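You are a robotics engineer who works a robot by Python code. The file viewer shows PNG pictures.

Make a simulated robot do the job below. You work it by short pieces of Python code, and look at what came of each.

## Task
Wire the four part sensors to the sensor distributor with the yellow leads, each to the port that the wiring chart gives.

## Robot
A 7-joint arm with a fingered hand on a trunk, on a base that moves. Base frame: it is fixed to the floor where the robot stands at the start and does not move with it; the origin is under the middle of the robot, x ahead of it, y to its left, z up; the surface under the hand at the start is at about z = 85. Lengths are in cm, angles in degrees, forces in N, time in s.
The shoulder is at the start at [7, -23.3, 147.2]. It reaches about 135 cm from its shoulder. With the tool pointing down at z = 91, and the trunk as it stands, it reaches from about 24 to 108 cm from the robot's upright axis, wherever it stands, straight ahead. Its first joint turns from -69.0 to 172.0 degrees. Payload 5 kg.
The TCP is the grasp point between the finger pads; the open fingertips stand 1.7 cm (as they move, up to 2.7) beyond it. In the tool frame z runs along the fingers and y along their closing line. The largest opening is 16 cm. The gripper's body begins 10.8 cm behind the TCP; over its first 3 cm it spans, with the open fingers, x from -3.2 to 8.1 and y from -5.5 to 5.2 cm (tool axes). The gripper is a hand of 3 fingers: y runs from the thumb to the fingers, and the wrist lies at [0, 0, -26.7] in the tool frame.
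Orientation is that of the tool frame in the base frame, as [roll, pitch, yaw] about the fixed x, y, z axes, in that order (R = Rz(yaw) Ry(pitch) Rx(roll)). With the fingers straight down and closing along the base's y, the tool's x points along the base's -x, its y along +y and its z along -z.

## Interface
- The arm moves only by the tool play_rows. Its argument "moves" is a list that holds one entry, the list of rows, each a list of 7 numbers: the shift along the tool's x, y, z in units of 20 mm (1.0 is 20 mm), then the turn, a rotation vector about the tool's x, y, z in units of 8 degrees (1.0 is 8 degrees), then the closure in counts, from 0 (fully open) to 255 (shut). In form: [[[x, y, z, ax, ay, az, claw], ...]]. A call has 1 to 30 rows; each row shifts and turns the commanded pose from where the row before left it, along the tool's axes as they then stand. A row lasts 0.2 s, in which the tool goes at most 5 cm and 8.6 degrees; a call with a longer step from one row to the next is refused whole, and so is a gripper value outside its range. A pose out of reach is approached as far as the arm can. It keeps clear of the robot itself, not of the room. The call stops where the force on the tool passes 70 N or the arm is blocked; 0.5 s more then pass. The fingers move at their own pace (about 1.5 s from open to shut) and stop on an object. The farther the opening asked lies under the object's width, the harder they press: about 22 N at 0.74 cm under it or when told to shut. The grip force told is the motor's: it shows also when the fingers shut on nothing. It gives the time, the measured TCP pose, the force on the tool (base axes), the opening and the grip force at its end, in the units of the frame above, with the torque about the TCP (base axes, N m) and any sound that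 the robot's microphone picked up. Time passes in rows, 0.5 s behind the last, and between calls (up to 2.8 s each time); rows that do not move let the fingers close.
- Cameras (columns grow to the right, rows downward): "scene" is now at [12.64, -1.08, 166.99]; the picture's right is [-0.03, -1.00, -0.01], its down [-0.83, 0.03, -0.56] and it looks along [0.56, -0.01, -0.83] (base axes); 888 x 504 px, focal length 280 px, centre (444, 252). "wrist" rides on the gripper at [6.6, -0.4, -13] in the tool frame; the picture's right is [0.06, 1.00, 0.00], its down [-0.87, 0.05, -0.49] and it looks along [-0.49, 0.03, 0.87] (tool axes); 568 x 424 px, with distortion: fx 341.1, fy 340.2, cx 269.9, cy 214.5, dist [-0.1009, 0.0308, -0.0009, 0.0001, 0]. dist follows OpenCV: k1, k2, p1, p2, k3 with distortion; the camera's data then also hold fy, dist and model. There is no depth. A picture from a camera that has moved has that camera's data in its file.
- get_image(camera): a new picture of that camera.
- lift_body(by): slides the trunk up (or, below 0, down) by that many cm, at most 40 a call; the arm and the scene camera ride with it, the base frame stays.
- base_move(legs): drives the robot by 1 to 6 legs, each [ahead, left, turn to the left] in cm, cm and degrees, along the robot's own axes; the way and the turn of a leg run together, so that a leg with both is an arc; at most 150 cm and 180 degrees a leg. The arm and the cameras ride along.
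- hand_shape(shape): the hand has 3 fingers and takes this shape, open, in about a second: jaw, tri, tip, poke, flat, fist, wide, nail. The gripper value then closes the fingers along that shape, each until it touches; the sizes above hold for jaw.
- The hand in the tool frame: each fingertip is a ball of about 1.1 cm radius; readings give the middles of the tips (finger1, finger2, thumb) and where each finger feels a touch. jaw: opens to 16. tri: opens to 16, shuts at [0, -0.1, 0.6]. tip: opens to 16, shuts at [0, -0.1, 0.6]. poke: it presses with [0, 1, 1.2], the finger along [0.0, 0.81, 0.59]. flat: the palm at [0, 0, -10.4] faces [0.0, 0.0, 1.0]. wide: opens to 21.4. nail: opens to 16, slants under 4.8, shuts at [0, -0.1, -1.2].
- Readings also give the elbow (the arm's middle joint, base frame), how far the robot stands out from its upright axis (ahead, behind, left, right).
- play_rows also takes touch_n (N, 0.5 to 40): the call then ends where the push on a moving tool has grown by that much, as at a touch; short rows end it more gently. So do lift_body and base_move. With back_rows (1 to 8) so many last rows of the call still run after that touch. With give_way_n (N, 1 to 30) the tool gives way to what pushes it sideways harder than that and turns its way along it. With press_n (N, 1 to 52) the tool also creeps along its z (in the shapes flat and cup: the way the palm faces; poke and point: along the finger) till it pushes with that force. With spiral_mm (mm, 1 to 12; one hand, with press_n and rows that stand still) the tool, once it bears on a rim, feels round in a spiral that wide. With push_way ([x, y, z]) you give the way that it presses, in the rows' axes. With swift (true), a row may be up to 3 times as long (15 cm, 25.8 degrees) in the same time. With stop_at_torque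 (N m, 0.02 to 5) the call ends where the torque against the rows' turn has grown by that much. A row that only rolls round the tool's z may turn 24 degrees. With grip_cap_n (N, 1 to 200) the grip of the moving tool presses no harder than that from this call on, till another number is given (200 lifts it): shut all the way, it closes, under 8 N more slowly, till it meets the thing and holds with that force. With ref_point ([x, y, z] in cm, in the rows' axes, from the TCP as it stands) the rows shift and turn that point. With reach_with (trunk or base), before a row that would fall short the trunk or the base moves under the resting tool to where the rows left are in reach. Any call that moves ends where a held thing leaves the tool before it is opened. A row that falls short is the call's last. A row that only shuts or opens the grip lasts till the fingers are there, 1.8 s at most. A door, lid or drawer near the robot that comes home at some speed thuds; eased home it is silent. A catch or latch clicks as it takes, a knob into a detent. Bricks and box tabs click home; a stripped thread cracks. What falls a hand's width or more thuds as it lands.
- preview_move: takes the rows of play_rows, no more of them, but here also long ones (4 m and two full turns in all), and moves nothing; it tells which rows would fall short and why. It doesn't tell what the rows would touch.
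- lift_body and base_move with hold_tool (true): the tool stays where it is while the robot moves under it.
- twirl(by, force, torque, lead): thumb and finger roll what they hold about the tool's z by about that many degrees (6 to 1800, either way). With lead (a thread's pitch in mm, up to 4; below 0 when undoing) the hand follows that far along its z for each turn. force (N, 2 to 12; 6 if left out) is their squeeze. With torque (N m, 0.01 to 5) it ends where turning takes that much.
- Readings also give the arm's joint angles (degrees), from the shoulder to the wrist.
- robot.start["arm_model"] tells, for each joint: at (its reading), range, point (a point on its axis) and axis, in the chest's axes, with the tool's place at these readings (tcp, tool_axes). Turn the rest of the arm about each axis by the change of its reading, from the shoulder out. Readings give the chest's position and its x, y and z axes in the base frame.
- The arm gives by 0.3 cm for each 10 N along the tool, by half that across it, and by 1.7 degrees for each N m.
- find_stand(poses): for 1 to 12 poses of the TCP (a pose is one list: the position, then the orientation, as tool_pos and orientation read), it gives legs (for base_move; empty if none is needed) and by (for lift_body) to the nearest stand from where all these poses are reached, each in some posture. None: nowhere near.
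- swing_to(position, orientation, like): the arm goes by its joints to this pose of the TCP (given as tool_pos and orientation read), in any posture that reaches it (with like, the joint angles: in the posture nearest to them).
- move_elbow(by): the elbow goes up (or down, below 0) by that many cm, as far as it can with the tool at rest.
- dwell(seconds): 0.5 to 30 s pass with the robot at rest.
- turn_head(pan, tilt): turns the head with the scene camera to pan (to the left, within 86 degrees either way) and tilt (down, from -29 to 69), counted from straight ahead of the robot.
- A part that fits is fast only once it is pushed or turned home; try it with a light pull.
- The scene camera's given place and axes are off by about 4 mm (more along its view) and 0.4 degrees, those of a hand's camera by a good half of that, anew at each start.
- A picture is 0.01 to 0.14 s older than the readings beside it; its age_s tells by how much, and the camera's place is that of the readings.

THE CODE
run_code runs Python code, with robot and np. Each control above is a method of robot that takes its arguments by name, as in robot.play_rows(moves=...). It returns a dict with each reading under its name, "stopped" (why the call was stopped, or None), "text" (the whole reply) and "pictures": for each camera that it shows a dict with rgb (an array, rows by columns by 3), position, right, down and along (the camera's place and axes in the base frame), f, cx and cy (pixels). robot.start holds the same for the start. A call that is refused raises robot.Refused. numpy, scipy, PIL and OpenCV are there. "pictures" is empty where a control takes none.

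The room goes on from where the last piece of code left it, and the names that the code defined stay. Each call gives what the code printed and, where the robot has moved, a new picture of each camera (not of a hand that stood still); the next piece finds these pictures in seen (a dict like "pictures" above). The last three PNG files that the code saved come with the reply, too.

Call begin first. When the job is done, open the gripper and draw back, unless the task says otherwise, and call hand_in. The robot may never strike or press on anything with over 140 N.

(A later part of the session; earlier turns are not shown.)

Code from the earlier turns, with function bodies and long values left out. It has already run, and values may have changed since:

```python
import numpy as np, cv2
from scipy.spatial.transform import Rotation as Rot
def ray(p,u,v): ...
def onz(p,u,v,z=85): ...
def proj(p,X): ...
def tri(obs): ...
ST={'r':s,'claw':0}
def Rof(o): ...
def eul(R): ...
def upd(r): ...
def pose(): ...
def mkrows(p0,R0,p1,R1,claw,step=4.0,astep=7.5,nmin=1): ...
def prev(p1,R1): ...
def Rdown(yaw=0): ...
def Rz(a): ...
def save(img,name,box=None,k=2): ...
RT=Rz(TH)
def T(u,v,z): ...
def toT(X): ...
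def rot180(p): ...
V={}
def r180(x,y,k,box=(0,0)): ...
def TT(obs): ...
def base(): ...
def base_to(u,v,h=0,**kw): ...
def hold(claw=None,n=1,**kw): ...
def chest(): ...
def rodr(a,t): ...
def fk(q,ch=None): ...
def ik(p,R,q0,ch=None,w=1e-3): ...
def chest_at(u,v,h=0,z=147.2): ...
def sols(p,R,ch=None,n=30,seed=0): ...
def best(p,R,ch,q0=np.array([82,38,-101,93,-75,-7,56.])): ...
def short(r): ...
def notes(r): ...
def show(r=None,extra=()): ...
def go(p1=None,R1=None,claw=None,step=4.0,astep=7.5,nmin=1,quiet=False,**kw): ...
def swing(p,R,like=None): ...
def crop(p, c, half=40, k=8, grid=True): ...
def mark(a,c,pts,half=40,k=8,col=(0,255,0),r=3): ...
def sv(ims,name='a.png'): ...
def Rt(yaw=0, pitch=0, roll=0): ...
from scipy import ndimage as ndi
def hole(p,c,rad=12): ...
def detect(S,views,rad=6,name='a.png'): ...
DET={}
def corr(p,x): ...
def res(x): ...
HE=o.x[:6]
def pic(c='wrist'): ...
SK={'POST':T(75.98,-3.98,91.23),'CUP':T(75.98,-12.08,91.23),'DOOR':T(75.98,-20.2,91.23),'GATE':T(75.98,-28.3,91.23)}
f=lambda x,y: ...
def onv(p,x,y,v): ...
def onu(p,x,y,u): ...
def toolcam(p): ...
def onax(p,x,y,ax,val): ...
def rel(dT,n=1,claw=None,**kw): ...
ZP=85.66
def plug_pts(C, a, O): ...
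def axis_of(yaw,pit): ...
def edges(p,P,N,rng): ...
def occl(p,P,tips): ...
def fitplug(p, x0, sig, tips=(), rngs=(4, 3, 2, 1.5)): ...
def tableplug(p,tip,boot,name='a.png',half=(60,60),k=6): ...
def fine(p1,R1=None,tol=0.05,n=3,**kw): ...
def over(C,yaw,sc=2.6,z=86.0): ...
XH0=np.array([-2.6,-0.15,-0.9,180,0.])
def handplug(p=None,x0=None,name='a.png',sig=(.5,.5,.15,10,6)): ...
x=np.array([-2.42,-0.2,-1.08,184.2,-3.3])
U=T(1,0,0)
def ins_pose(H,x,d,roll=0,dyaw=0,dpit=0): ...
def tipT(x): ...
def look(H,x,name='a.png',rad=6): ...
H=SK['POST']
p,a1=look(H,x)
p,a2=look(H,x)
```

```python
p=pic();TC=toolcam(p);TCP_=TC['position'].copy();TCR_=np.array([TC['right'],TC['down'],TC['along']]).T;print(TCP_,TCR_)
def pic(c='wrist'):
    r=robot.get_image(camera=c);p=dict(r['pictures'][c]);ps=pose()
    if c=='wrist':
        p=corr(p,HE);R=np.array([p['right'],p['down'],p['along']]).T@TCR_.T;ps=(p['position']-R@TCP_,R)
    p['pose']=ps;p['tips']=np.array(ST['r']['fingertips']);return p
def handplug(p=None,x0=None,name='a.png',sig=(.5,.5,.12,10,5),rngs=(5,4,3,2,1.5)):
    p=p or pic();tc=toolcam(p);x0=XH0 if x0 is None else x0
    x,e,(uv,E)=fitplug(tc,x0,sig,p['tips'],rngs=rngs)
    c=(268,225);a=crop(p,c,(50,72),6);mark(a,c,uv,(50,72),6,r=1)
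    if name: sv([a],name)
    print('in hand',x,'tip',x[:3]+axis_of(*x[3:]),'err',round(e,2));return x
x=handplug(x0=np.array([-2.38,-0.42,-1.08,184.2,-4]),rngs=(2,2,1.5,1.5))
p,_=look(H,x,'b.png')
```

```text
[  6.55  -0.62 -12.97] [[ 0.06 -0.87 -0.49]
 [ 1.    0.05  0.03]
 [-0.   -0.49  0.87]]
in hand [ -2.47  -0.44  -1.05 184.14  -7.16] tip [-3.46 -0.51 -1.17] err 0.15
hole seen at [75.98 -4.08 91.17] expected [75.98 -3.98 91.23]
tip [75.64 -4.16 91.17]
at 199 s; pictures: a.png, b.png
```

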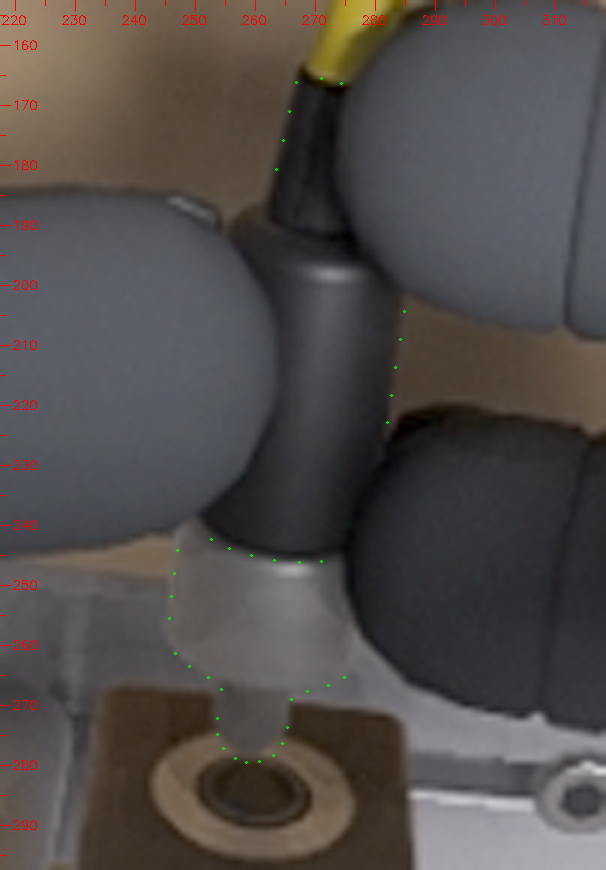

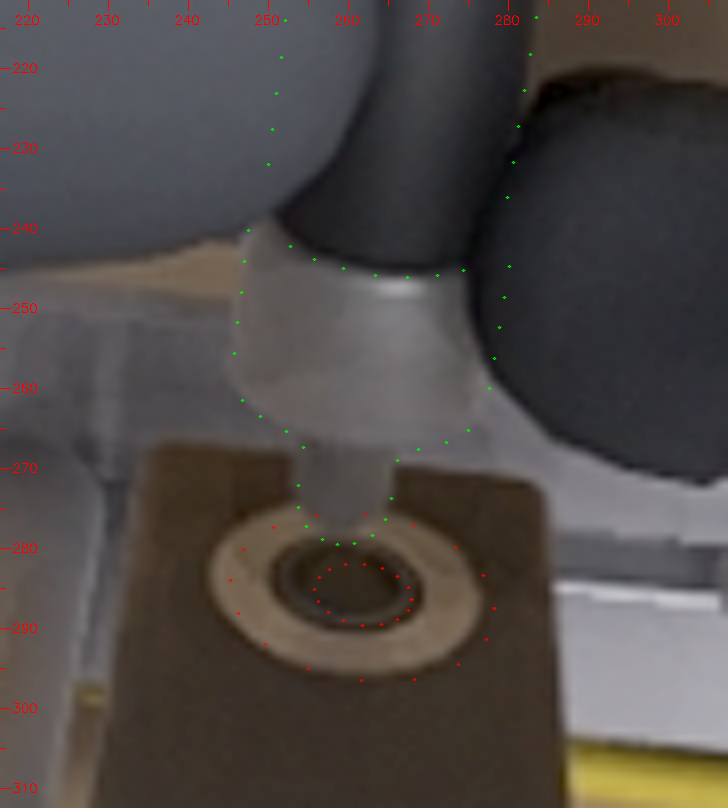

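```python
x=np.array([-2.46,-0.44,-1.04,184.1,-6.0])
H=T(75.98,-4.06,91.2)
r=fine(*ins_pose(H,x,0.4),step=0.3);show();p,a1=look(H,x)
def feed(x,d,step=0.1,touch=4,**kw):
    n=max(1,int(round(abs(d)/step)))
    r=rel([d,0,0],n,touch_n=touch,**kw);nt=[l for l in notes(r) if not l.startswith('touch')]
    r=hold(n=3)
    m=r.get('mean force');print('tip',tipT(x),'F',toT(m) if m is not None else None,'M',toT(r['moment']),'gf',r['gripper_force'],r['opening'],nt,[l for l in notes(r) if not l.startswith('mean')])
    return r
feed(x,0.6);p,a2=look(H,x);sv([a1,a2])
```

```text
t 203.4 T [71.83 -3.83 90.49] ori [ 180.    -6.2 -176.1] F [-0.2 -0.6  0.2] M [ 0.   -0.02  0.02] open 0.44 gf 14.2 q [84, 29, -114, 84, -66, 2, 51] elb [ 51. -32. 147.] mean force: [0.17, 0.43, -0.4] touch: [[1.58, 0.22, -0.55], [-1.51, 0.43, -0.98], [-0.13, -0.67, -0.98]]
hole seen at [75.98 -4.04 91.28] expected [75.98 -4.06 91.2 ]
tip [75.42 -4.09 91.26]
tip [76.05 -4.17 91.29] F [-0.88  0.66  0.3 ] M [ 0.02 -0.02 -0.02] gf 14.5 0.44 [] ['touch: [[1.55, 0.26, -0.46], [-1.54, 0.38, -0.95], [-0.11, -0.69, -0.86]]']
hole seen at [75.98 -4.04 91.31] expected [75.98 -4.06 91.2 ]
tip [76.05 -4.17 91.29]
at 206 s; pictures: scene, wrist, a.png
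```

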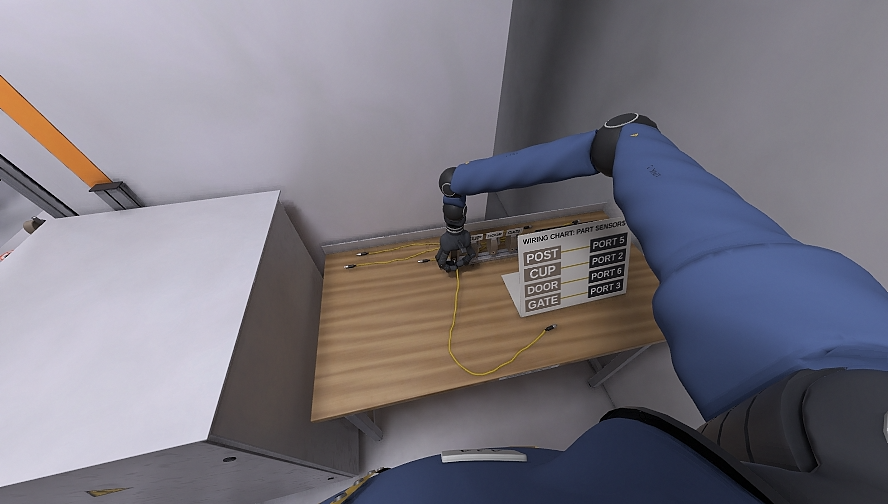

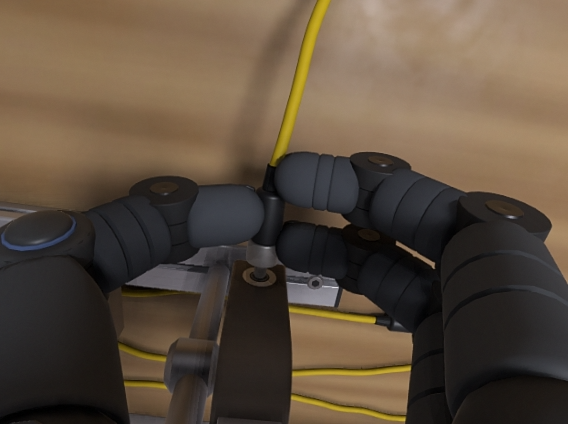

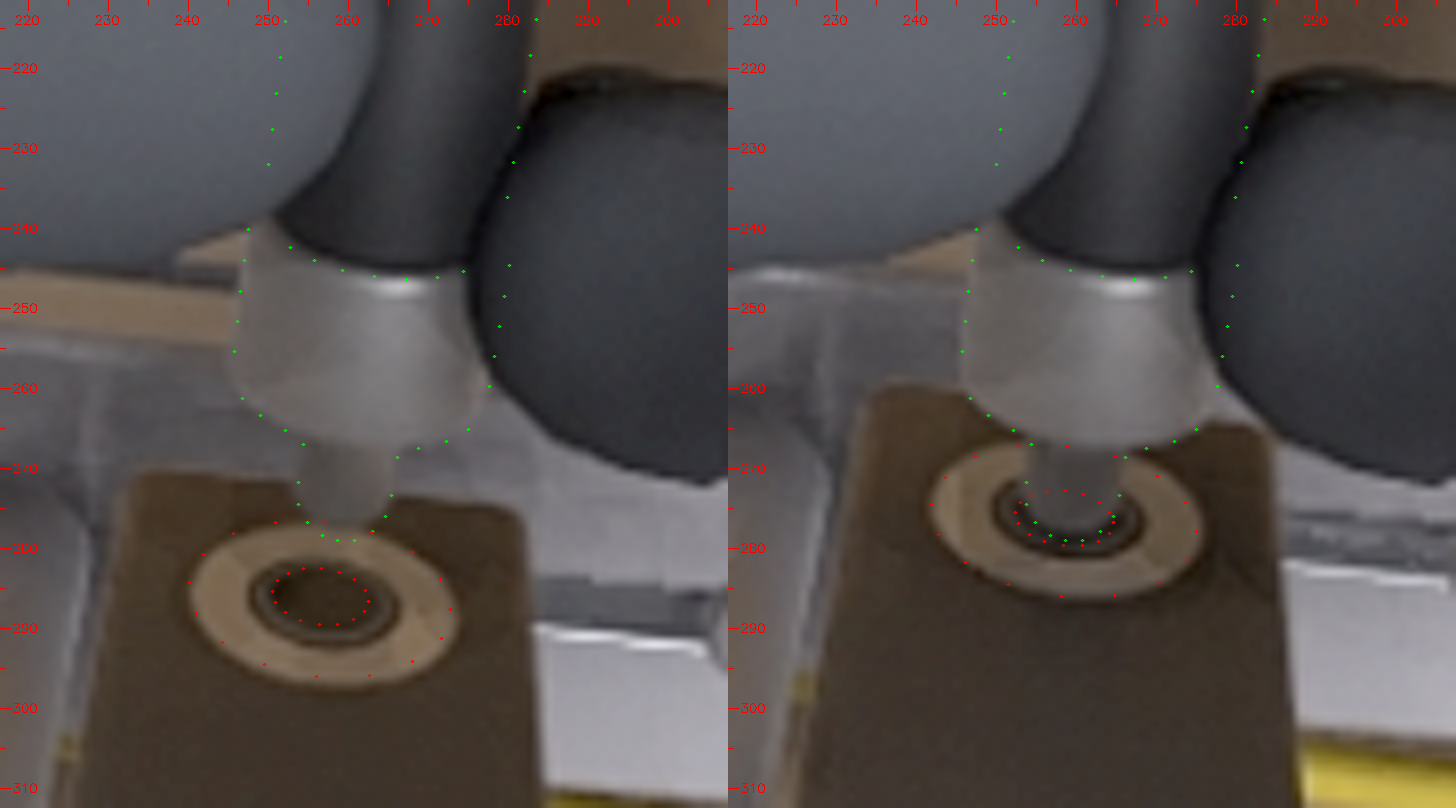

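```python
rel([0,0.05,0])
ims=[]
for i in range(3):
    r=feed(x,0.25,0.08,5);p,a=look(H,x,None);ims.append(a)
    m=toT(r['mean force'])
    if np.linalg.norm(m)>6: break
sv([cv2.resize(a,None,fx=.7,fy=.7,interpolation=cv2.INTER_AREA) for a in ims])
```

```text
tip [76.24 -4.06 91.3 ] F [-3.52 -0.59 -0.27] M [-0.01 -0.04  0.01] gf 13.9 0.41 [] ['touch: [[1.56, 0.31, -0.47], [-1.45, 0.4, -1.04], [-0.21, -0.72, -0.9]]']
hole seen at [75.98 -4.08 91.35] expected [75.98 -4.06 91.2 ]
tip [76.24 -4.06 91.3 ]
tip [76.3  -4.18 91.31] F [-5.06 -0.04 -0.2 ] M [ 0.02 -0.04 -0.03] gf 13.7 0.41 [] ['touch: [[1.46, 0.32, -0.49], [-1.5, 0.43, -0.96], [-0.17, -0.71, -0.93]]']
hole seen at [75.98 -4.03 91.24] expected [75.98 -4.06 91.2 ]
tip [76.3  -4.18 91.31]
tip [76.54 -4.03 91.33] F [-9.   -0.57  0.39] M [ 0.01 -0.07 -0.05] gf 13.7 0.3 [] ['touch: [[1.48, 0.16, -0.42], [-1.52, 0.31, -0.91], [-0.22, -0.73, -0.84]]']
hole seen at [75.98 -4.01 91.34] expected [75.98 -4.06 91.2 ]
tip [76.54 -4.03 91.33]
at 211 s; pictures: scene, wrist, a.png
```

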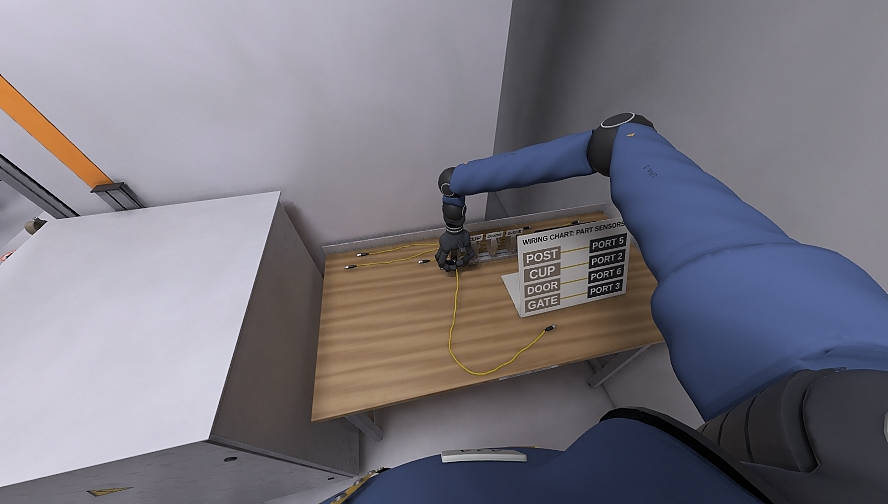

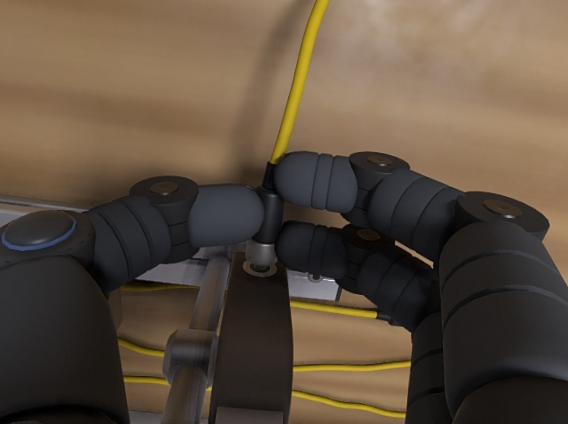

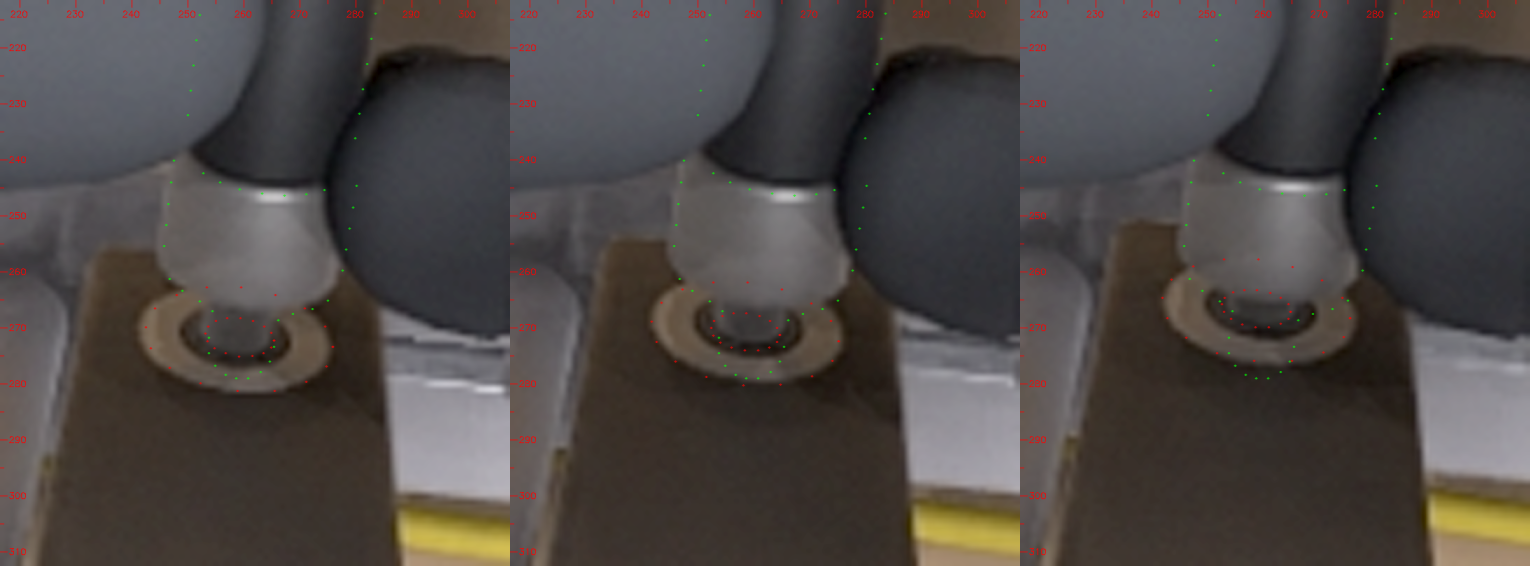

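```python
ims=[]
for i in range(3):
    r=feed(x,0.25,0.08,6);p,a=look(H,x,None);ims.append(a)
    m=toT(r['mean force'])
    if np.linalg.norm(m)>14 or r['stopped']: break
sv([cv2.resize(a,None,fx=.7,fy=.7,interpolation=cv2.INTER_AREA) for a in ims])
```

```text
tip [76.67 -4.   91.33] F [-11.73   0.01   1.1 ] M [ 0.01 -0.1  -0.03] gf 14.5 0.29 [] ['touch: [[1.5, 0.19, -0.37], [-1.51, 0.39, -1.02], [-0.18, -0.69, -0.83]]']
hole seen at [75.98 -4.01 91.24] expected [75.98 -4.06 91.2 ]
tip [76.67 -4.   91.33]
tip [76.98 -4.11 91.32] F [-8.97  0.07  1.2 ] M [ 0.01 -0.11 -0.04] gf 14.3 0.31 ['heard: snap'] ['touch: [[1.63, 0.25, -0.3], [-1.56, 0.39, -0.98], [-0.12, -0.76, -0.77]]']
tip [76.98 -4.11 91.32]
tip [77.08 -4.   91.31] F [-3.85 -0.74  0.71] M [-0.02 -0.01 -0.04] gf 14.2 0.28 ["stopped in row 3: the force on the tool changed by as much as was asked; the commanded pose now lies on the row's line, as far along as the tool got"] ['touch: [[1.55, 0.26, -0.26], [-1.62, 0.38, -1.0], [-0.17, -0.68, -0.72]]']
tip [77.08 -4.   91.31]
at 216 s; pictures: scene, wrist, a.png
```

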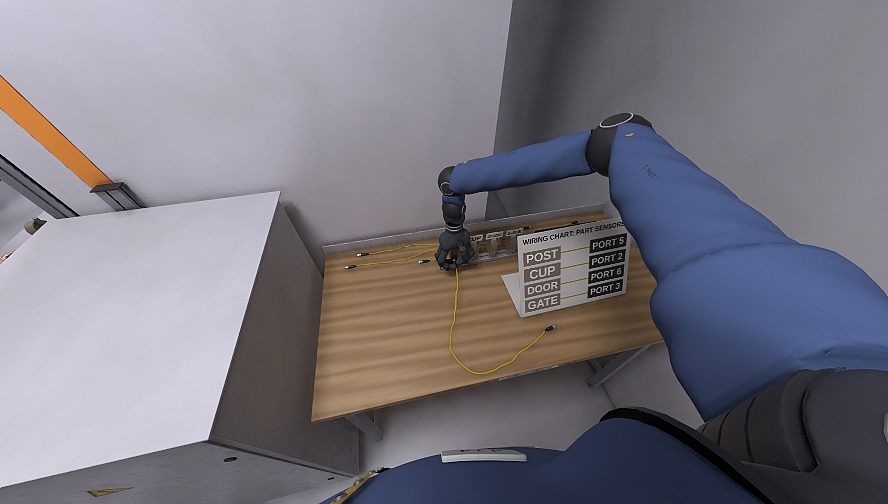

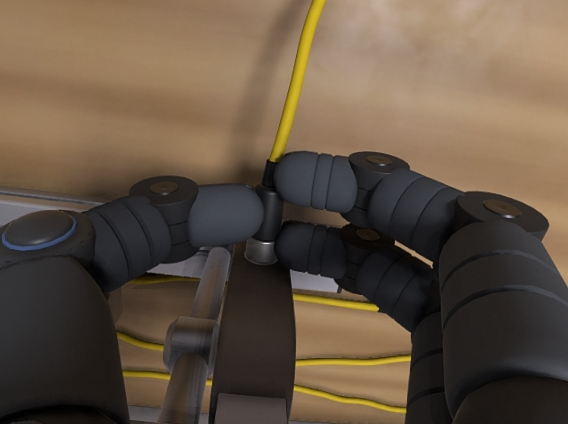

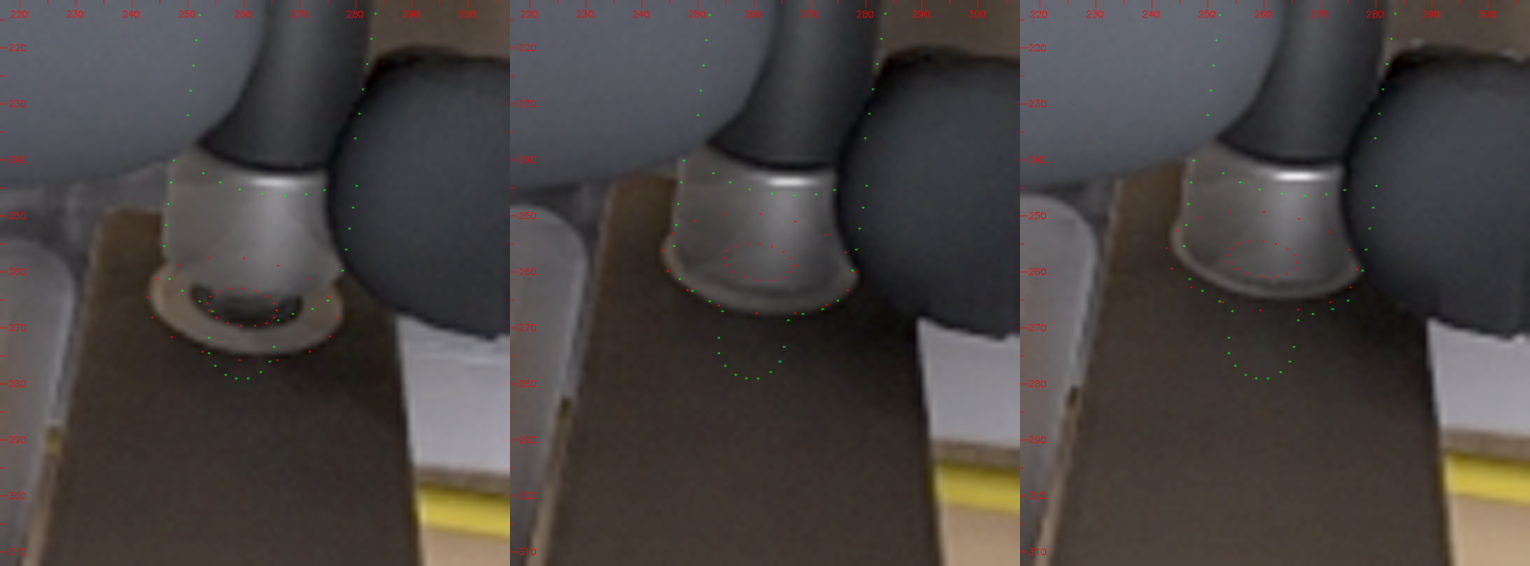

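```python
r=feed(x,0.25,0.05,8);p,a1=look(H,x,None)
r=rel([-0.15,0,0],2);r=hold(n=3);print(tipT(x),toT(r['mean force']))
for i in range(4):
    if toT(r['mean force'])[0]>2: break
    r=rel([-0.1,0,0],2);r=hold(n=3);print(tipT(x),toT(r['mean force']),notes(r))
p,a2=look(H,x,None);sv([a1,a2])
```

```text
tip [77.07 -3.98 91.28] F [-3.66 -1.65  2.19] M [-0.   -0.07 -0.07] gf 13.8 0.29 ["stopped in row 5: the force on the tool changed by as much as was asked; the commanded pose now lies on the row's line, as far along as the tool got"] ['touch: [[1.44, 0.25, -0.33], [-1.49, 0.39, -0.99], [-0.17, -0.65, -0.62]]']
tip [77.07 -3.98 91.28]
[77.05 -4.03 91.31] [1.63 0.94 1.17]
[77.01 -4.03 91.31] [5.31 1.12 0.85] ['mean force: [4.78, 2.56, 0.85]', 'touch: [[1.44, 0.23, -0.34], [-1.45, 0.43, -0.94], [-0.26, -0.67, -0.65]]']
tip [77.01 -4.03 91.31]
at 221 s; pictures: scene, wrist, a.png
```

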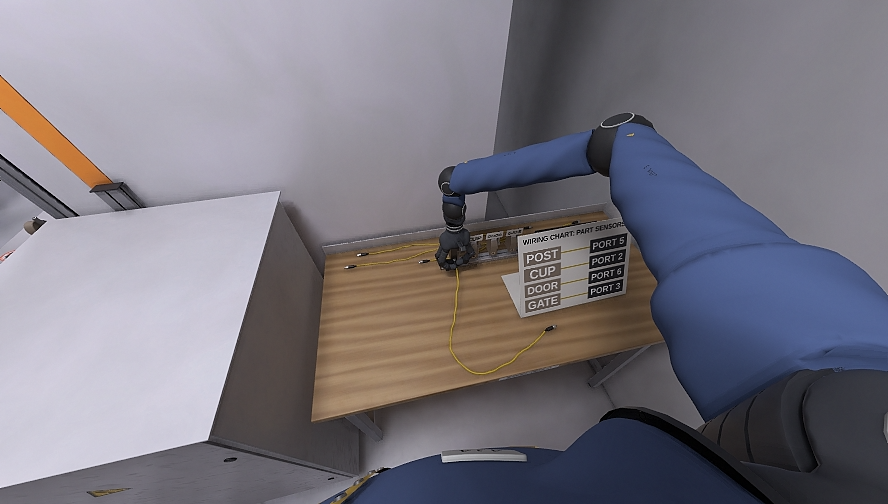

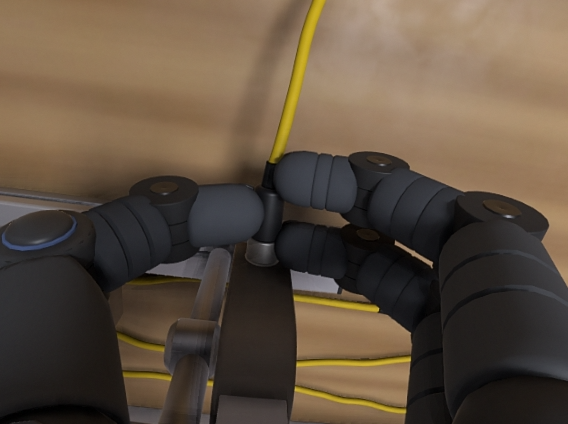

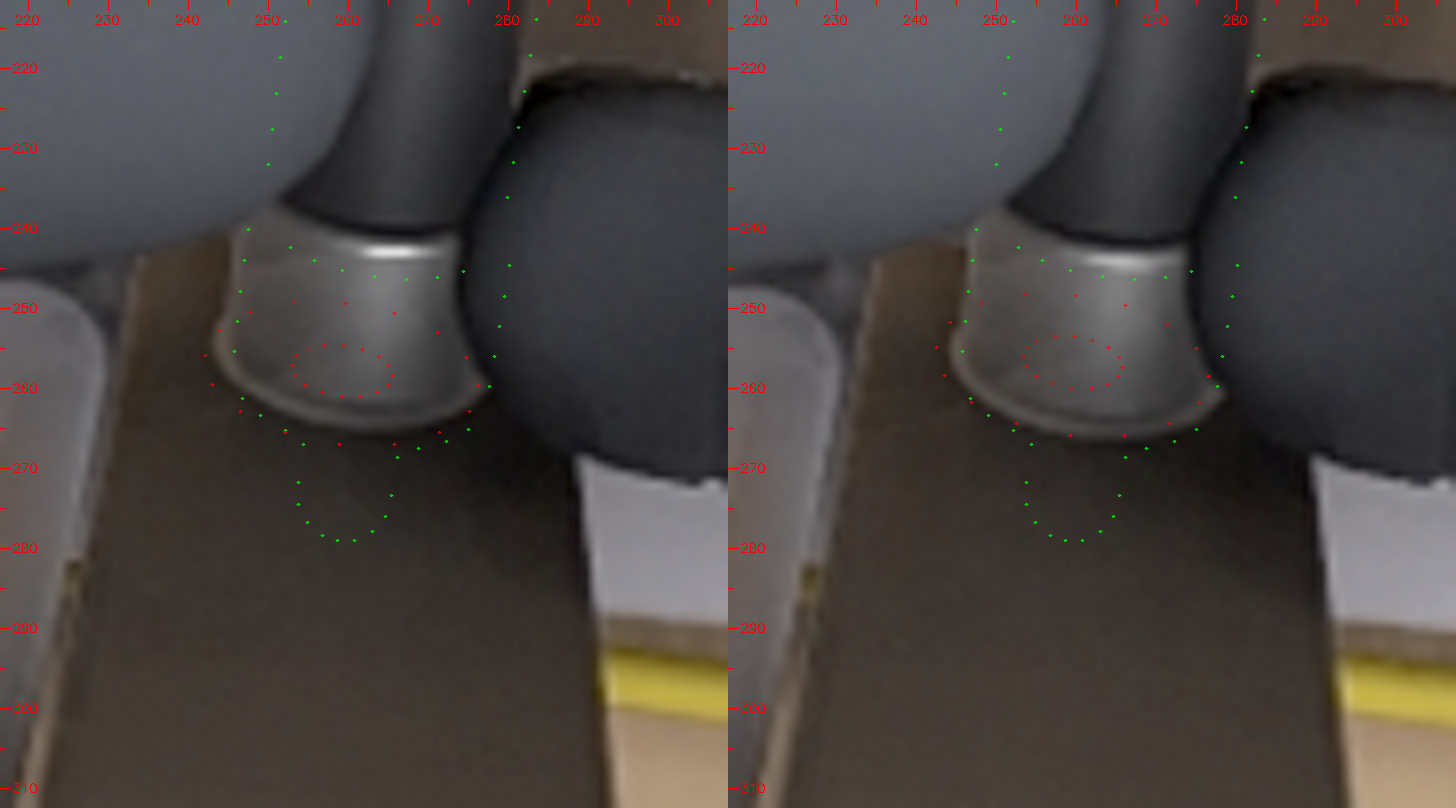

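```python
r=rel([0.25,0,0],3);r=hold(n=3);print(tipT(x),toT(r['mean force']))
r=hold(212);r=hold(n=2);show()
r=rel([-0.5,0,0],2);r=rel([-0.5,0,4],5,touch_n=4);show()
r=go(T(68,-4,99),Rt(0));hold(n=2);p=pic()
sv([crop(p,proj(p,SK['POST']-2*U)[0],(70,70),6)])
```

```text
[77.03 -4.02 91.28] [-3.19 -0.11  1.8 ]
t 225.0 T [73.33 -3.81 90.58] ori [-180.    -6.1 -176. ] F [-0.6 -0.7 -0.3] M [ 0.04 -0.03  0.  ] open 2.68 gf 0.2 q [84, 28, -115, 81, -66, 3, 50] elb [ 51. -31. 147.] mean force: [0.13, -0.26, -0.27]
t 227.9 T [72.42 -3.87 94.61] ori [-180.    -6.1 -176. ] F [ 0.4  0.3 -0.3] M [ 0.01 -0.    0.  ] open 2.68 gf 0.1 q [86, 30, -113, 85, -68, 3, 52] elb [ 51. -33. 149.]
t 228.8 T [68.26 -4.09 98.99] ori [ 179.7    0.  -179.8] F [-0.4  0.9 -0.2] M [ 0.02  0.05 -0.02] open 2.68 gf 0.2 q [88, 36, -112, 99, -68, -5, 62] elb [ 48. -38. 152.]
at 229 s; pictures: scene, wrist, a.png
```

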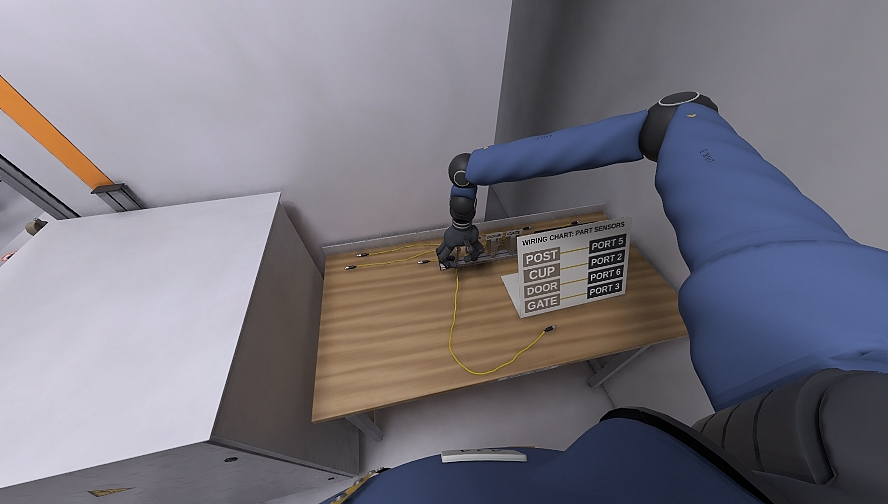

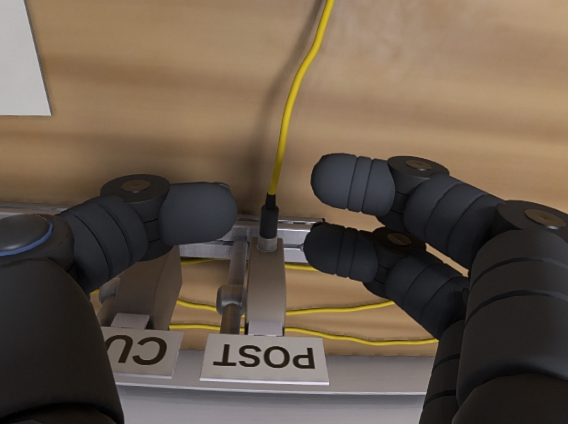

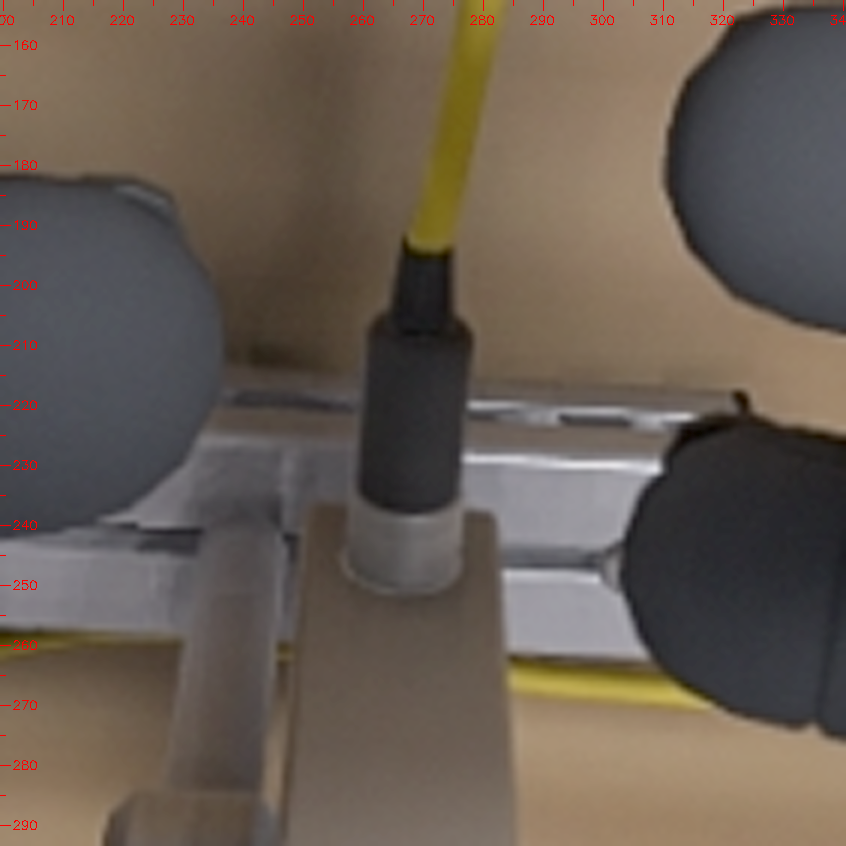

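```python
for n,xx,yy,xv in [('f1 dj',378,161,2.75),('f1 mj',505,207,2.9),('th dj',162,187,1.35),('th mj',40,230,1.7),('f1 dj open',413,164,2.75),('f1 mj open',545,217,2.9),('th dj open',134,185,1.35)]:
    print(n,onax(TC,xx,yy,0,xv))
def hand_spheres(h=0.3,plug=None):
    S=[];N=[]
    def chain(pts,name):
        for A,B in zip(pts[:-1],pts[1:]):
            for t in np.linspace(0,1,5): S.append(np.array(A)*(1-t)+np.array(B)*t);N.append(name)
    for xx,nm in ((1.5,'f1'),(-1.5,'f2')):
        chain([(xx,h+1.0,-1.22,1.08),(xx,h+3.4,-2.3,1.2),(xx,h*.8+5.5,-5.7,1.45),(xx,4,-11,1.5)],nm)
    chain([(0,-h-1.3,-1.35,1.15),(0,-h-3.8,-2.5,1.3),(0,-h*.8-6,-6,1.7),(0,-4,-11,1.6)],'th')
    chain([(0,-2.4,-13.5,3.3),(0,2.4,-13.5,3.3)],'palm');chain([(0,0,-18,3.3),(0,0,-26.7,4.3),(0,0,-36,4.6)],'wrist')
    chain([(3,-.5,-14.3,.8),(7.4,-.5,-14.6,1.5)],'cam');chain([(-4,0,-13,1.4),(-4,0,-15.5,1.4)],'blk')
    if plug is not None:
        a=axis_of(*plug[3:]);chain([(*(plug[:3]+.74*a),.26),(*(plug[:3]+.2*a),.26)],'pin');chain([(*(plug[:3]-.7*a),.7),(*(plug[:3]-3.6*a),.7)],'plug')
    return np.array(S),N
def dbox(X,lo,hi):
    d=np.maximum(np.array(lo)-X,X-np.array(hi));return np.linalg.norm(np.maximum(d,0),axis=1)+np.minimum(d.max(1),0)
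PLUGGED=[toT(SK['POST'])]
CAPS=[]
def obstacles(X):
    D={}
    Y=X.copy();Y[:,0]-=(-22-X[:,1])*0.028
    e=np.array([0.492,0.871]);l=(Y[:,0]-49.4)*e[0]+(Y[:,2]-85)*e[1];nn=(Y[:,0]-49.4)*e[1]-(Y[:,2]-85)*e[0]
    D['chart']=dbox(np.c_[l,Y[:,1],nn],[0,-64,-.6],[32.3,-21.7,0])
    for vv in(-30.3,-56.1):
        g=((Y[:,0]-67.5)*0.96+(Y[:,2]-85)*0.28);d=np.c_[np.maximum(g,-nn),abs(Y[:,1]-vv)-.3]
        D['gus%d'%vv]=np.linalg.norm(np.maximum(d,0),axis=1)+np.minimum(d.max(1),0)
    D['dist']=dbox(X,[76,-67.3,85],[81,-39,95])
    D['rail']=dbox(X,[76.5,-35.5,85],[81,1,87.3])
    for n,Hh in SK.items():
        v=toT(Hh)[1]
        D[n]=np.minimum.reduce([dbox(X,[76,v-1.1,90],[81.5,v+1.1,97.5]),dbox(X,[77.3,v-3.5,98],[78.3,v+3.5,101.6]),dbox(X,[78.3,v-3,85],[80.5,v-1.5,100.5])])
    for i,Hh in enumerate(PLUGGED):
        uu=np.clip(X[:,0],71,75.5);D['plug%.0f'%Hh[1]]=np.sqrt((X[:,0]-uu)**2+(X[:,1]-Hh[1])**2+(X[:,2]-Hh[2])**2)-0.7
    for i,Hh in enumerate(CAPS):
        D['cap%d'%i]=dbox(X,[74.9,Hh[1]-.7,Hh[2]-.7],[76,Hh[1]+.7,Hh[2]+.7])
    D['table']=X[:,2]-85;D['wall']=X[:,1]+85.5;D['cab']=dbox(X,[25,47.5,0],[97,130,123]);D['lip']=dbox(X,[95,-85,85],[97,46,91]);D['back']=dbox(X,[96.5,-36,0],[150,130,300])
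    return D
def clear(P,R,h=0.3,plug=None,k=3):
    S,N=hand_spheres(h,plug);X=(P+S[:,:3]@R.T)@RT
    out=[]
    for n,d in obstacles(X).items():
        d=d-S[:,3];i=d.argmin();out.append((round(float(d[i]),2),n,N[i]))
    return sorted(out)[:k]
def pclear(poses,h=0.3,plug=None,k=3):
    best_={}
    for (P0,R0),(P1,R1) in zip(poses[:-1],poses[1:]):
        rv=Rot.from_matrix(R0.T@R1).as_rotvec()
        for t in np.linspace(0,1,int(6+np.linalg.norm(P1-P0)+np.degrees(np.linalg.norm(rv))/5)):
            for d,n,m in clear(P0+(P1-P0)*t,R0@Rot.from_rotvec(rv*t).as_matrix(),h,plug,5):
                if d<best_.get(n,(1e9,))[0]: best_[n]=(d,n,m)
    return sorted(best_.values())[:k]
path=[pose(),(T(68,-6,118),Rt(0)),(T(76,-50,118),Rt(0)),(T(76.5,-50,99),Rt(0))]
print(pclear(path,3))
for pp,R in [(T(72,-48,93),Rt(0,-5)),(T(72,-60,93),Rt(0,-5)),(T(71,-48,97),Rt(0,-10)),(T(72,-60,97),Rt(-45,0))]: print(clear(pp,R,3))
```

```text
f1 dj [ 2.75  3.26 -2.24]
f1 mj [ 2.9   5.73 -5.52]
th dj [ 1.35 -4.08 -2.22]
th mj [ 1.7  -6.27 -5.83]
f1 dj open [ 2.75  4.46 -2.31]
f1 mj open [ 2.9   6.56 -5.96]
th dj open [ 1.35 -5.1  -2.16]
[(1.56, 'chart', 'cam'), (4.14, 'dist', 'f2'), (6.26, 'POST', 'f2')]
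[(0.82, 'chart', 'cam'), (1.11, 'dist', 'f2'), (5.36, 'gus-56', 'th')]
[(0.52, 'chart', 'cam'), (1.11, 'dist', 'f2'), (3.61, 'gus-56', 'f1')]
[(-1.08, 'chart', 'cam'), (3.35, 'dist', 'f2'), (5.72, 'gus-56', 'th')]
[(-0.58, 'chart', 'cam'), (2.14, 'dist', 'f2'), (4.06, 'gus-56', 'cam')]
at 229 s; pictures: none, as the robot has not moved
```

```python
def gop(path,**kw):
    for P,R in path:
        r=go(P,R,quiet=True,**kw)
        if r['stopped'] or short(r): return r
    return r
r=gop([(T(68,-6,118),Rt(0)),(T(77,-47,118),Rt(0))],claw=110);show()
r=go(T(77.5,-47,106),Rt(0));hold(n=2);V['d1']=pic()
r=go(T(77,-47,98),Rt(0),step=1,touch_n=4);hold(n=2);V['d2']=pic()
r=go(T(77.2,-60,98),Rt(0),step=1,touch_n=4);hold(n=2);V['d3']=pic()
save(np.hstack([rot180(V['d2']),rot180(V['d3'])]),'a.png',k=1.4)
```

```text
t 233.5 T [ 76.93 -46.94 118.1 ] ori [-179.9    0.   179.9] F [-0.2  0.2 -0.3] M [0.   0.01 0.02] open 9.06 gf 0.1 q [111, 54, -128, 76, -73, 16, 21] elb [ 35. -51. 165.]
t 234.9 T [ 77.44 -47.22 105.95] ori [-179.8    0.   179.9] F [-0.1  0.2  0. ] M [ 0.02 -0.02  0.01] open 9.06 gf 0.1 q [100, 53, -125, 72, -66, 13, 20] elb [ 37. -50. 159.]
t 239.8 T [ 77.06 -46.86  97.98] ori [-179.9    0.   179.9] F [-0.2  0.5  0.1] M [-0.01 -0.03  0.  ] open 9.06 gf 0.2 q [92, 52, -124, 69, -60, 12, 20] elb [ 38. -50. 154.]
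t 246.2 T [ 77.18 -60.12  97.95] ori [179.8  -0.2 180. ] F [0.8 0.3 0.1] M [-0.03  0.03 -0.02] open 9.06 gf 0.0 q [90, 52, -124, 52, -61, 20, 6] elb [ 38. -50. 152.]
at 247 s; pictures: scene, wrist, a.png
```

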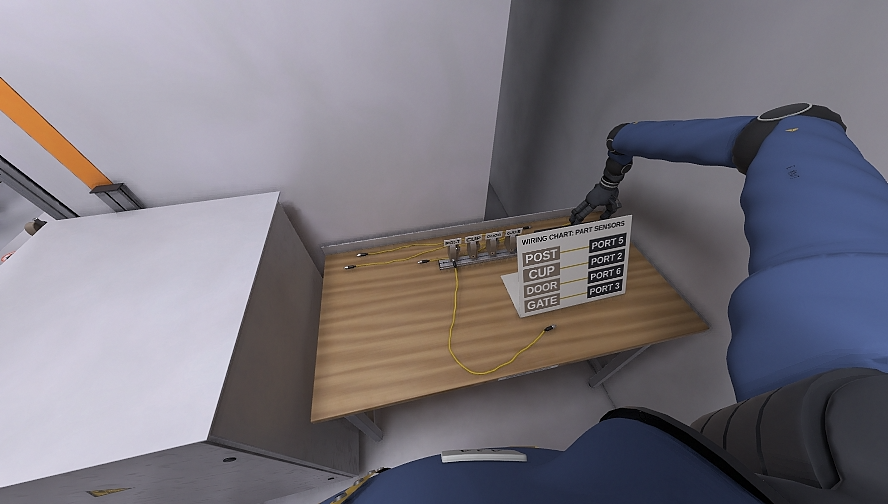

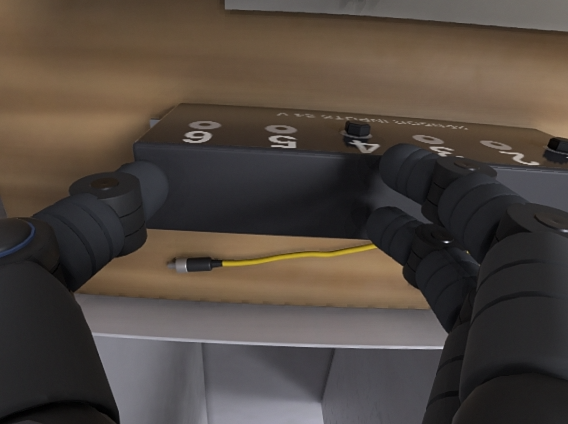

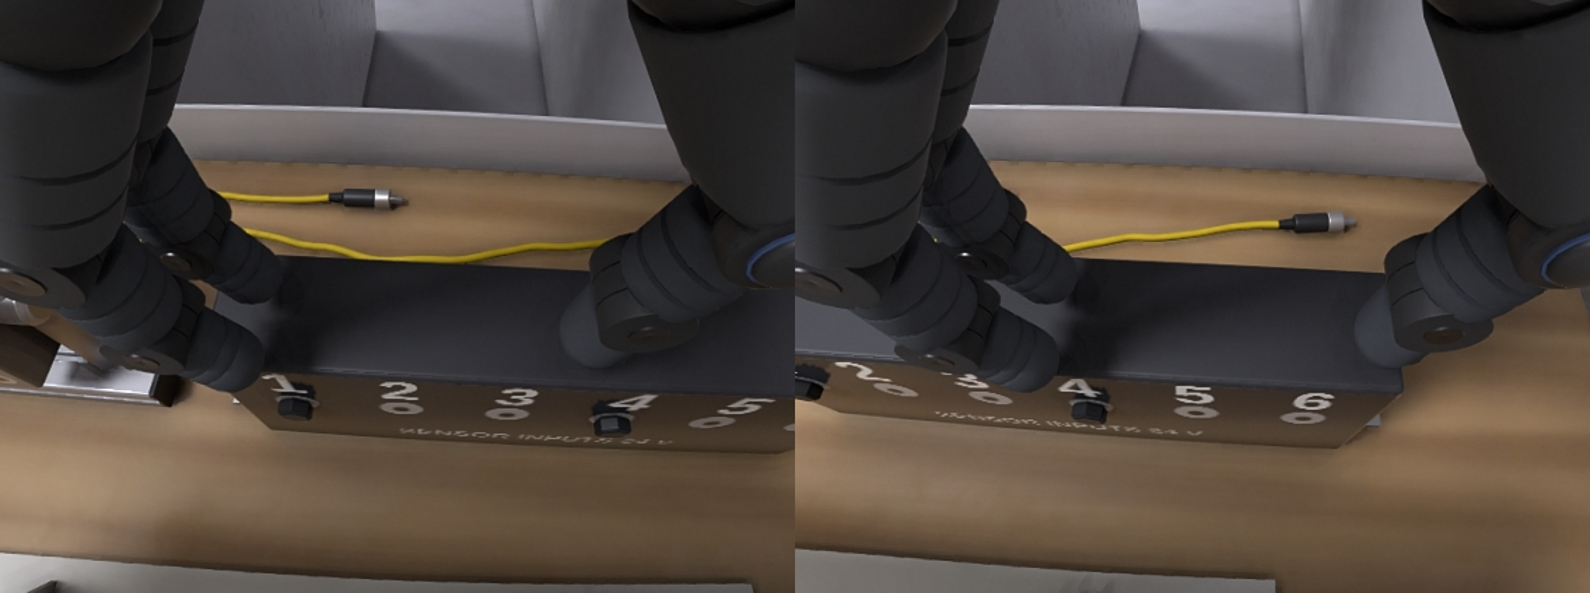

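```python
r=go(T(77,-60,100),Rt(0),claw=205,step=1)
r=go(T(77.2,-54,117),Rt(0,8));hold(n=2);V['d4']=pic()
PK0={2:(402,408),3:(507,413),5:(711,423)}
PORT={}
for n,(a_,b_) in PK0.items():
    PORT[n]=T(*onu(V['d2'],*r180(a_,b_,1.4),76))
PORT[6]=T(*onu(V['d3'],205,125,76))
print({n:toT(v) for n,v in PORT.items()})
detect(PORT,['d1','d2','d3','d4','w1'],rad=3)
save(rot180(V['d4']),'b.png',k=2)
```

```text
t 247.8 T [ 77.03 -59.88 100.09] ori [179.8  -0.2 180. ] F [0.1 0.1 0.2] M [-0.02  0.01  0.01] open 4.37 gf 1.0 q [92, 52, -124, 54, -63, 19, 6] elb [ 38. -50. 153.]
t 250.0 T [ 77.17 -53.92 117.19] ori [-179.9    8.1 -179.9] F [ 0.1 -0.2  1.4] M [-0.01 -0.05  0.  ] open 2.98 gf 0.0 q [106, 62, -119, 76, -70, 8, 14] elb [ 29. -56. 162.]
{2: array([ 76.  , -46.51,  90.76]), 3: array([ 76.  , -51.01,  90.83]), 5: array([ 76.  , -60.2 ,  90.48]), 6: array([ 76.  , -64.09,  90.9 ])}
at 251 s; pictures: scene, wrist, a.png, b.png
```

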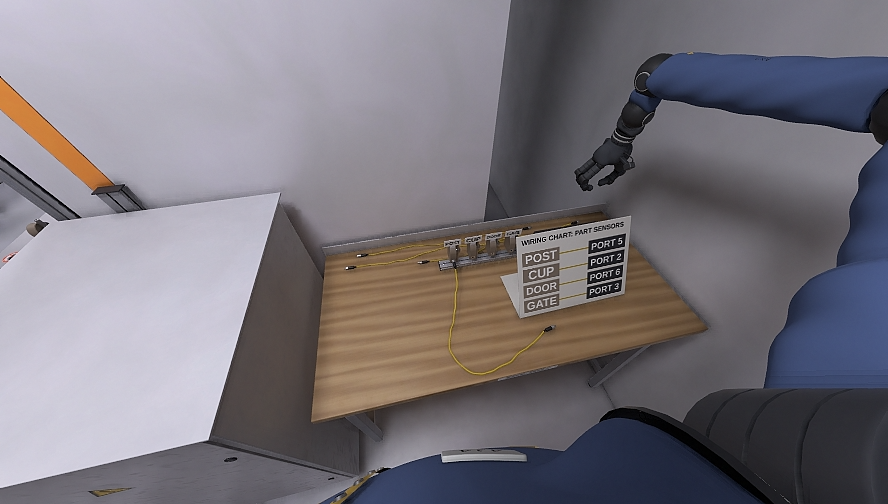

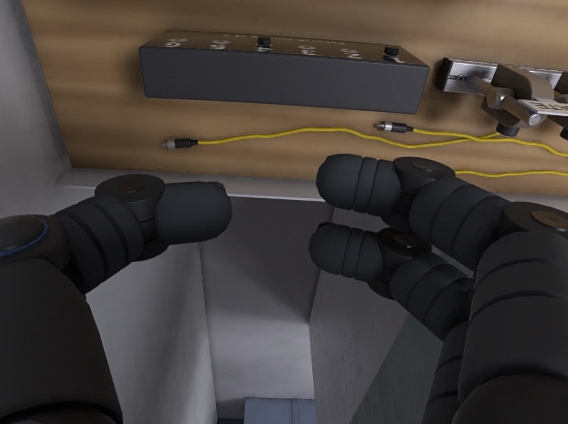

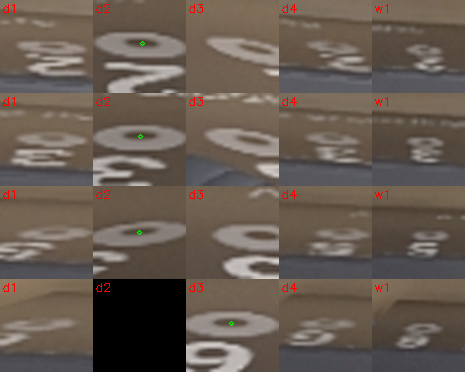

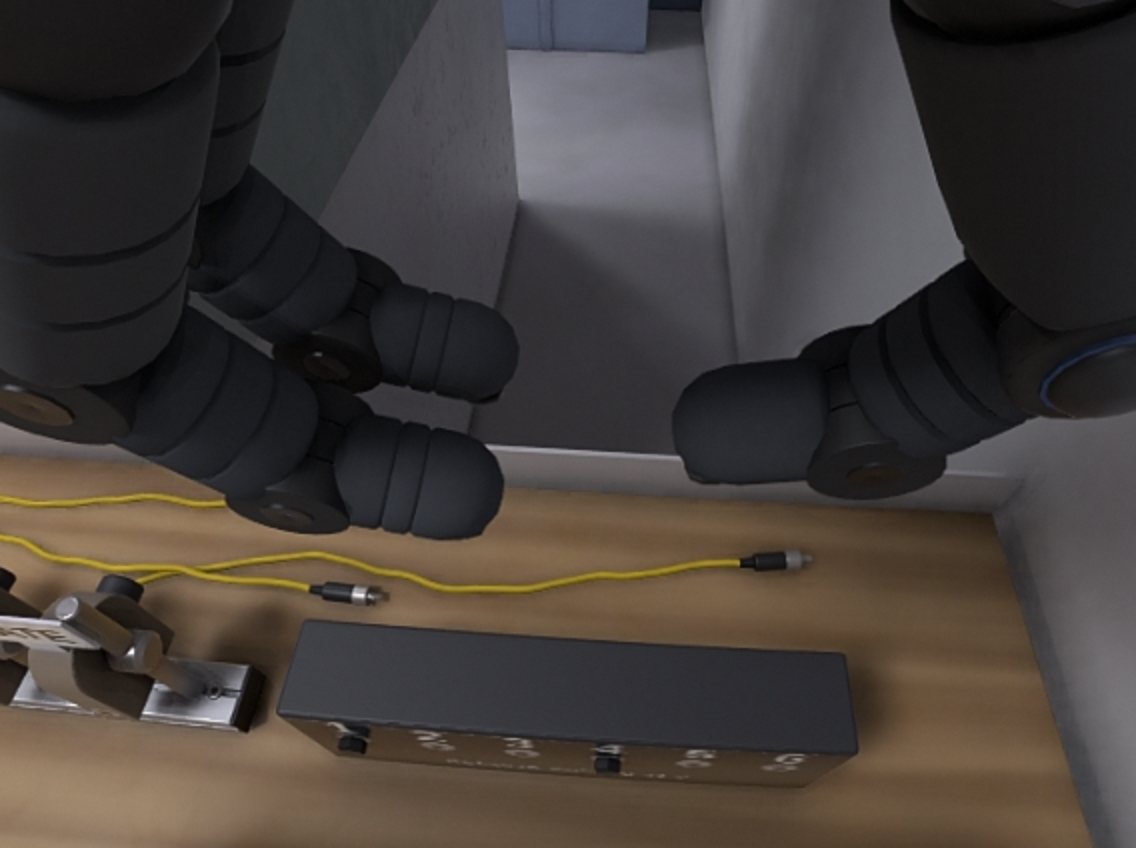

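```python
def ring(p,X,rng=4):
    # shift of the projected ring (plane u=const) that best fits a bright annulus
    g=cv2.cvtColor(p['rgb'],cv2.COLOR_RGB2GRAY).astype(np.float32)
    th=np.linspace(0,6.283,32,endpoint=False)
    def pts(r): return proj(p,[X+T(0,r*np.cos(t),r*np.sin(t)) for t in th])
    A=np.vstack([pts(.5),pts(.6)]);B=np.vstack([pts(.0),pts(.15),pts(.92)])
    best_=(-1e9,None)
    for dx in np.arange(-rng,rng+.01,.25):
        for dy in np.arange(-rng,rng+.01,.25):
            f=lambda Q:ndi.map_coordinates(g,[Q[:,1]+dy,Q[:,0]+dx],order=1,mode='nearest').mean()
            sc=f(A)-f(B)
            if sc>best_[0]: best_=(sc,np.array([dx,dy]))
    return proj(p,X)[0]+best_[1],best_[0]
for n,c in {2:(495,146),3:(428,139),5:(281,129)}.items():
    X,_=tri([(V['d2'],*DET[(n,'d2')]),(V['d3'],*c)]);obs=[]
    for v in ('d1','d2','d3','d4'):
        c,sc=ring(V[v],X,2);obs.append((V[v],*c))
    print(n,TT(obs),TT(obs[1:3]));PORT[n]=tri(obs)[0]
X=PORT[5]+T(0,-4.4,0);obs=[(V[v],*ring(V[v],X,2)[0]) for v in ('d1','d3','d4')];print(6,TT(obs))
print('cap4',TT([(V['d2'],*r180(612,428,1.4)),(V['d3'],357,127)]))
```

```text
2 (array([ 75.82, -46.45,  91.4 ]), [[-0.5, -0.4], [1.2, 0.8], [0.1, -0.1], [-0.3, -0.1]]) (array([ 75.78, -46.52,  91.49]), [[-0.0, 0.5], [0.1, -0.4]])
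3 (array([ 75.81, -50.81,  91.45]), [[-0.2, -0.4], [1.1, 1.1], [0.5, -0.1], [-0.7, -0.2]]) (array([ 75.77, -50.87,  91.49]), [[-0.0, 0.6], [0.1, -0.6]])
5 (array([ 75.8 , -59.61,  91.39]), [[-0.2, -0.7], [0.8, 1.0], [0.9, -0.2], [-0.7, 0.1]]) (array([ 75.78, -59.66,  91.38]), [[0.1, 0.6], [0.0, -0.6]])
6 (array([ 75.79, -63.96,  91.56]), [[0.2, -0.7], [0.9, 0.5], [-0.7, 0.3]])
cap4 (array([ 75.42, -55.26,  91.43]), [[0.0, 0.6], [0.1, -0.6]])
at 251 s; pictures: none, as the robot has not moved
```

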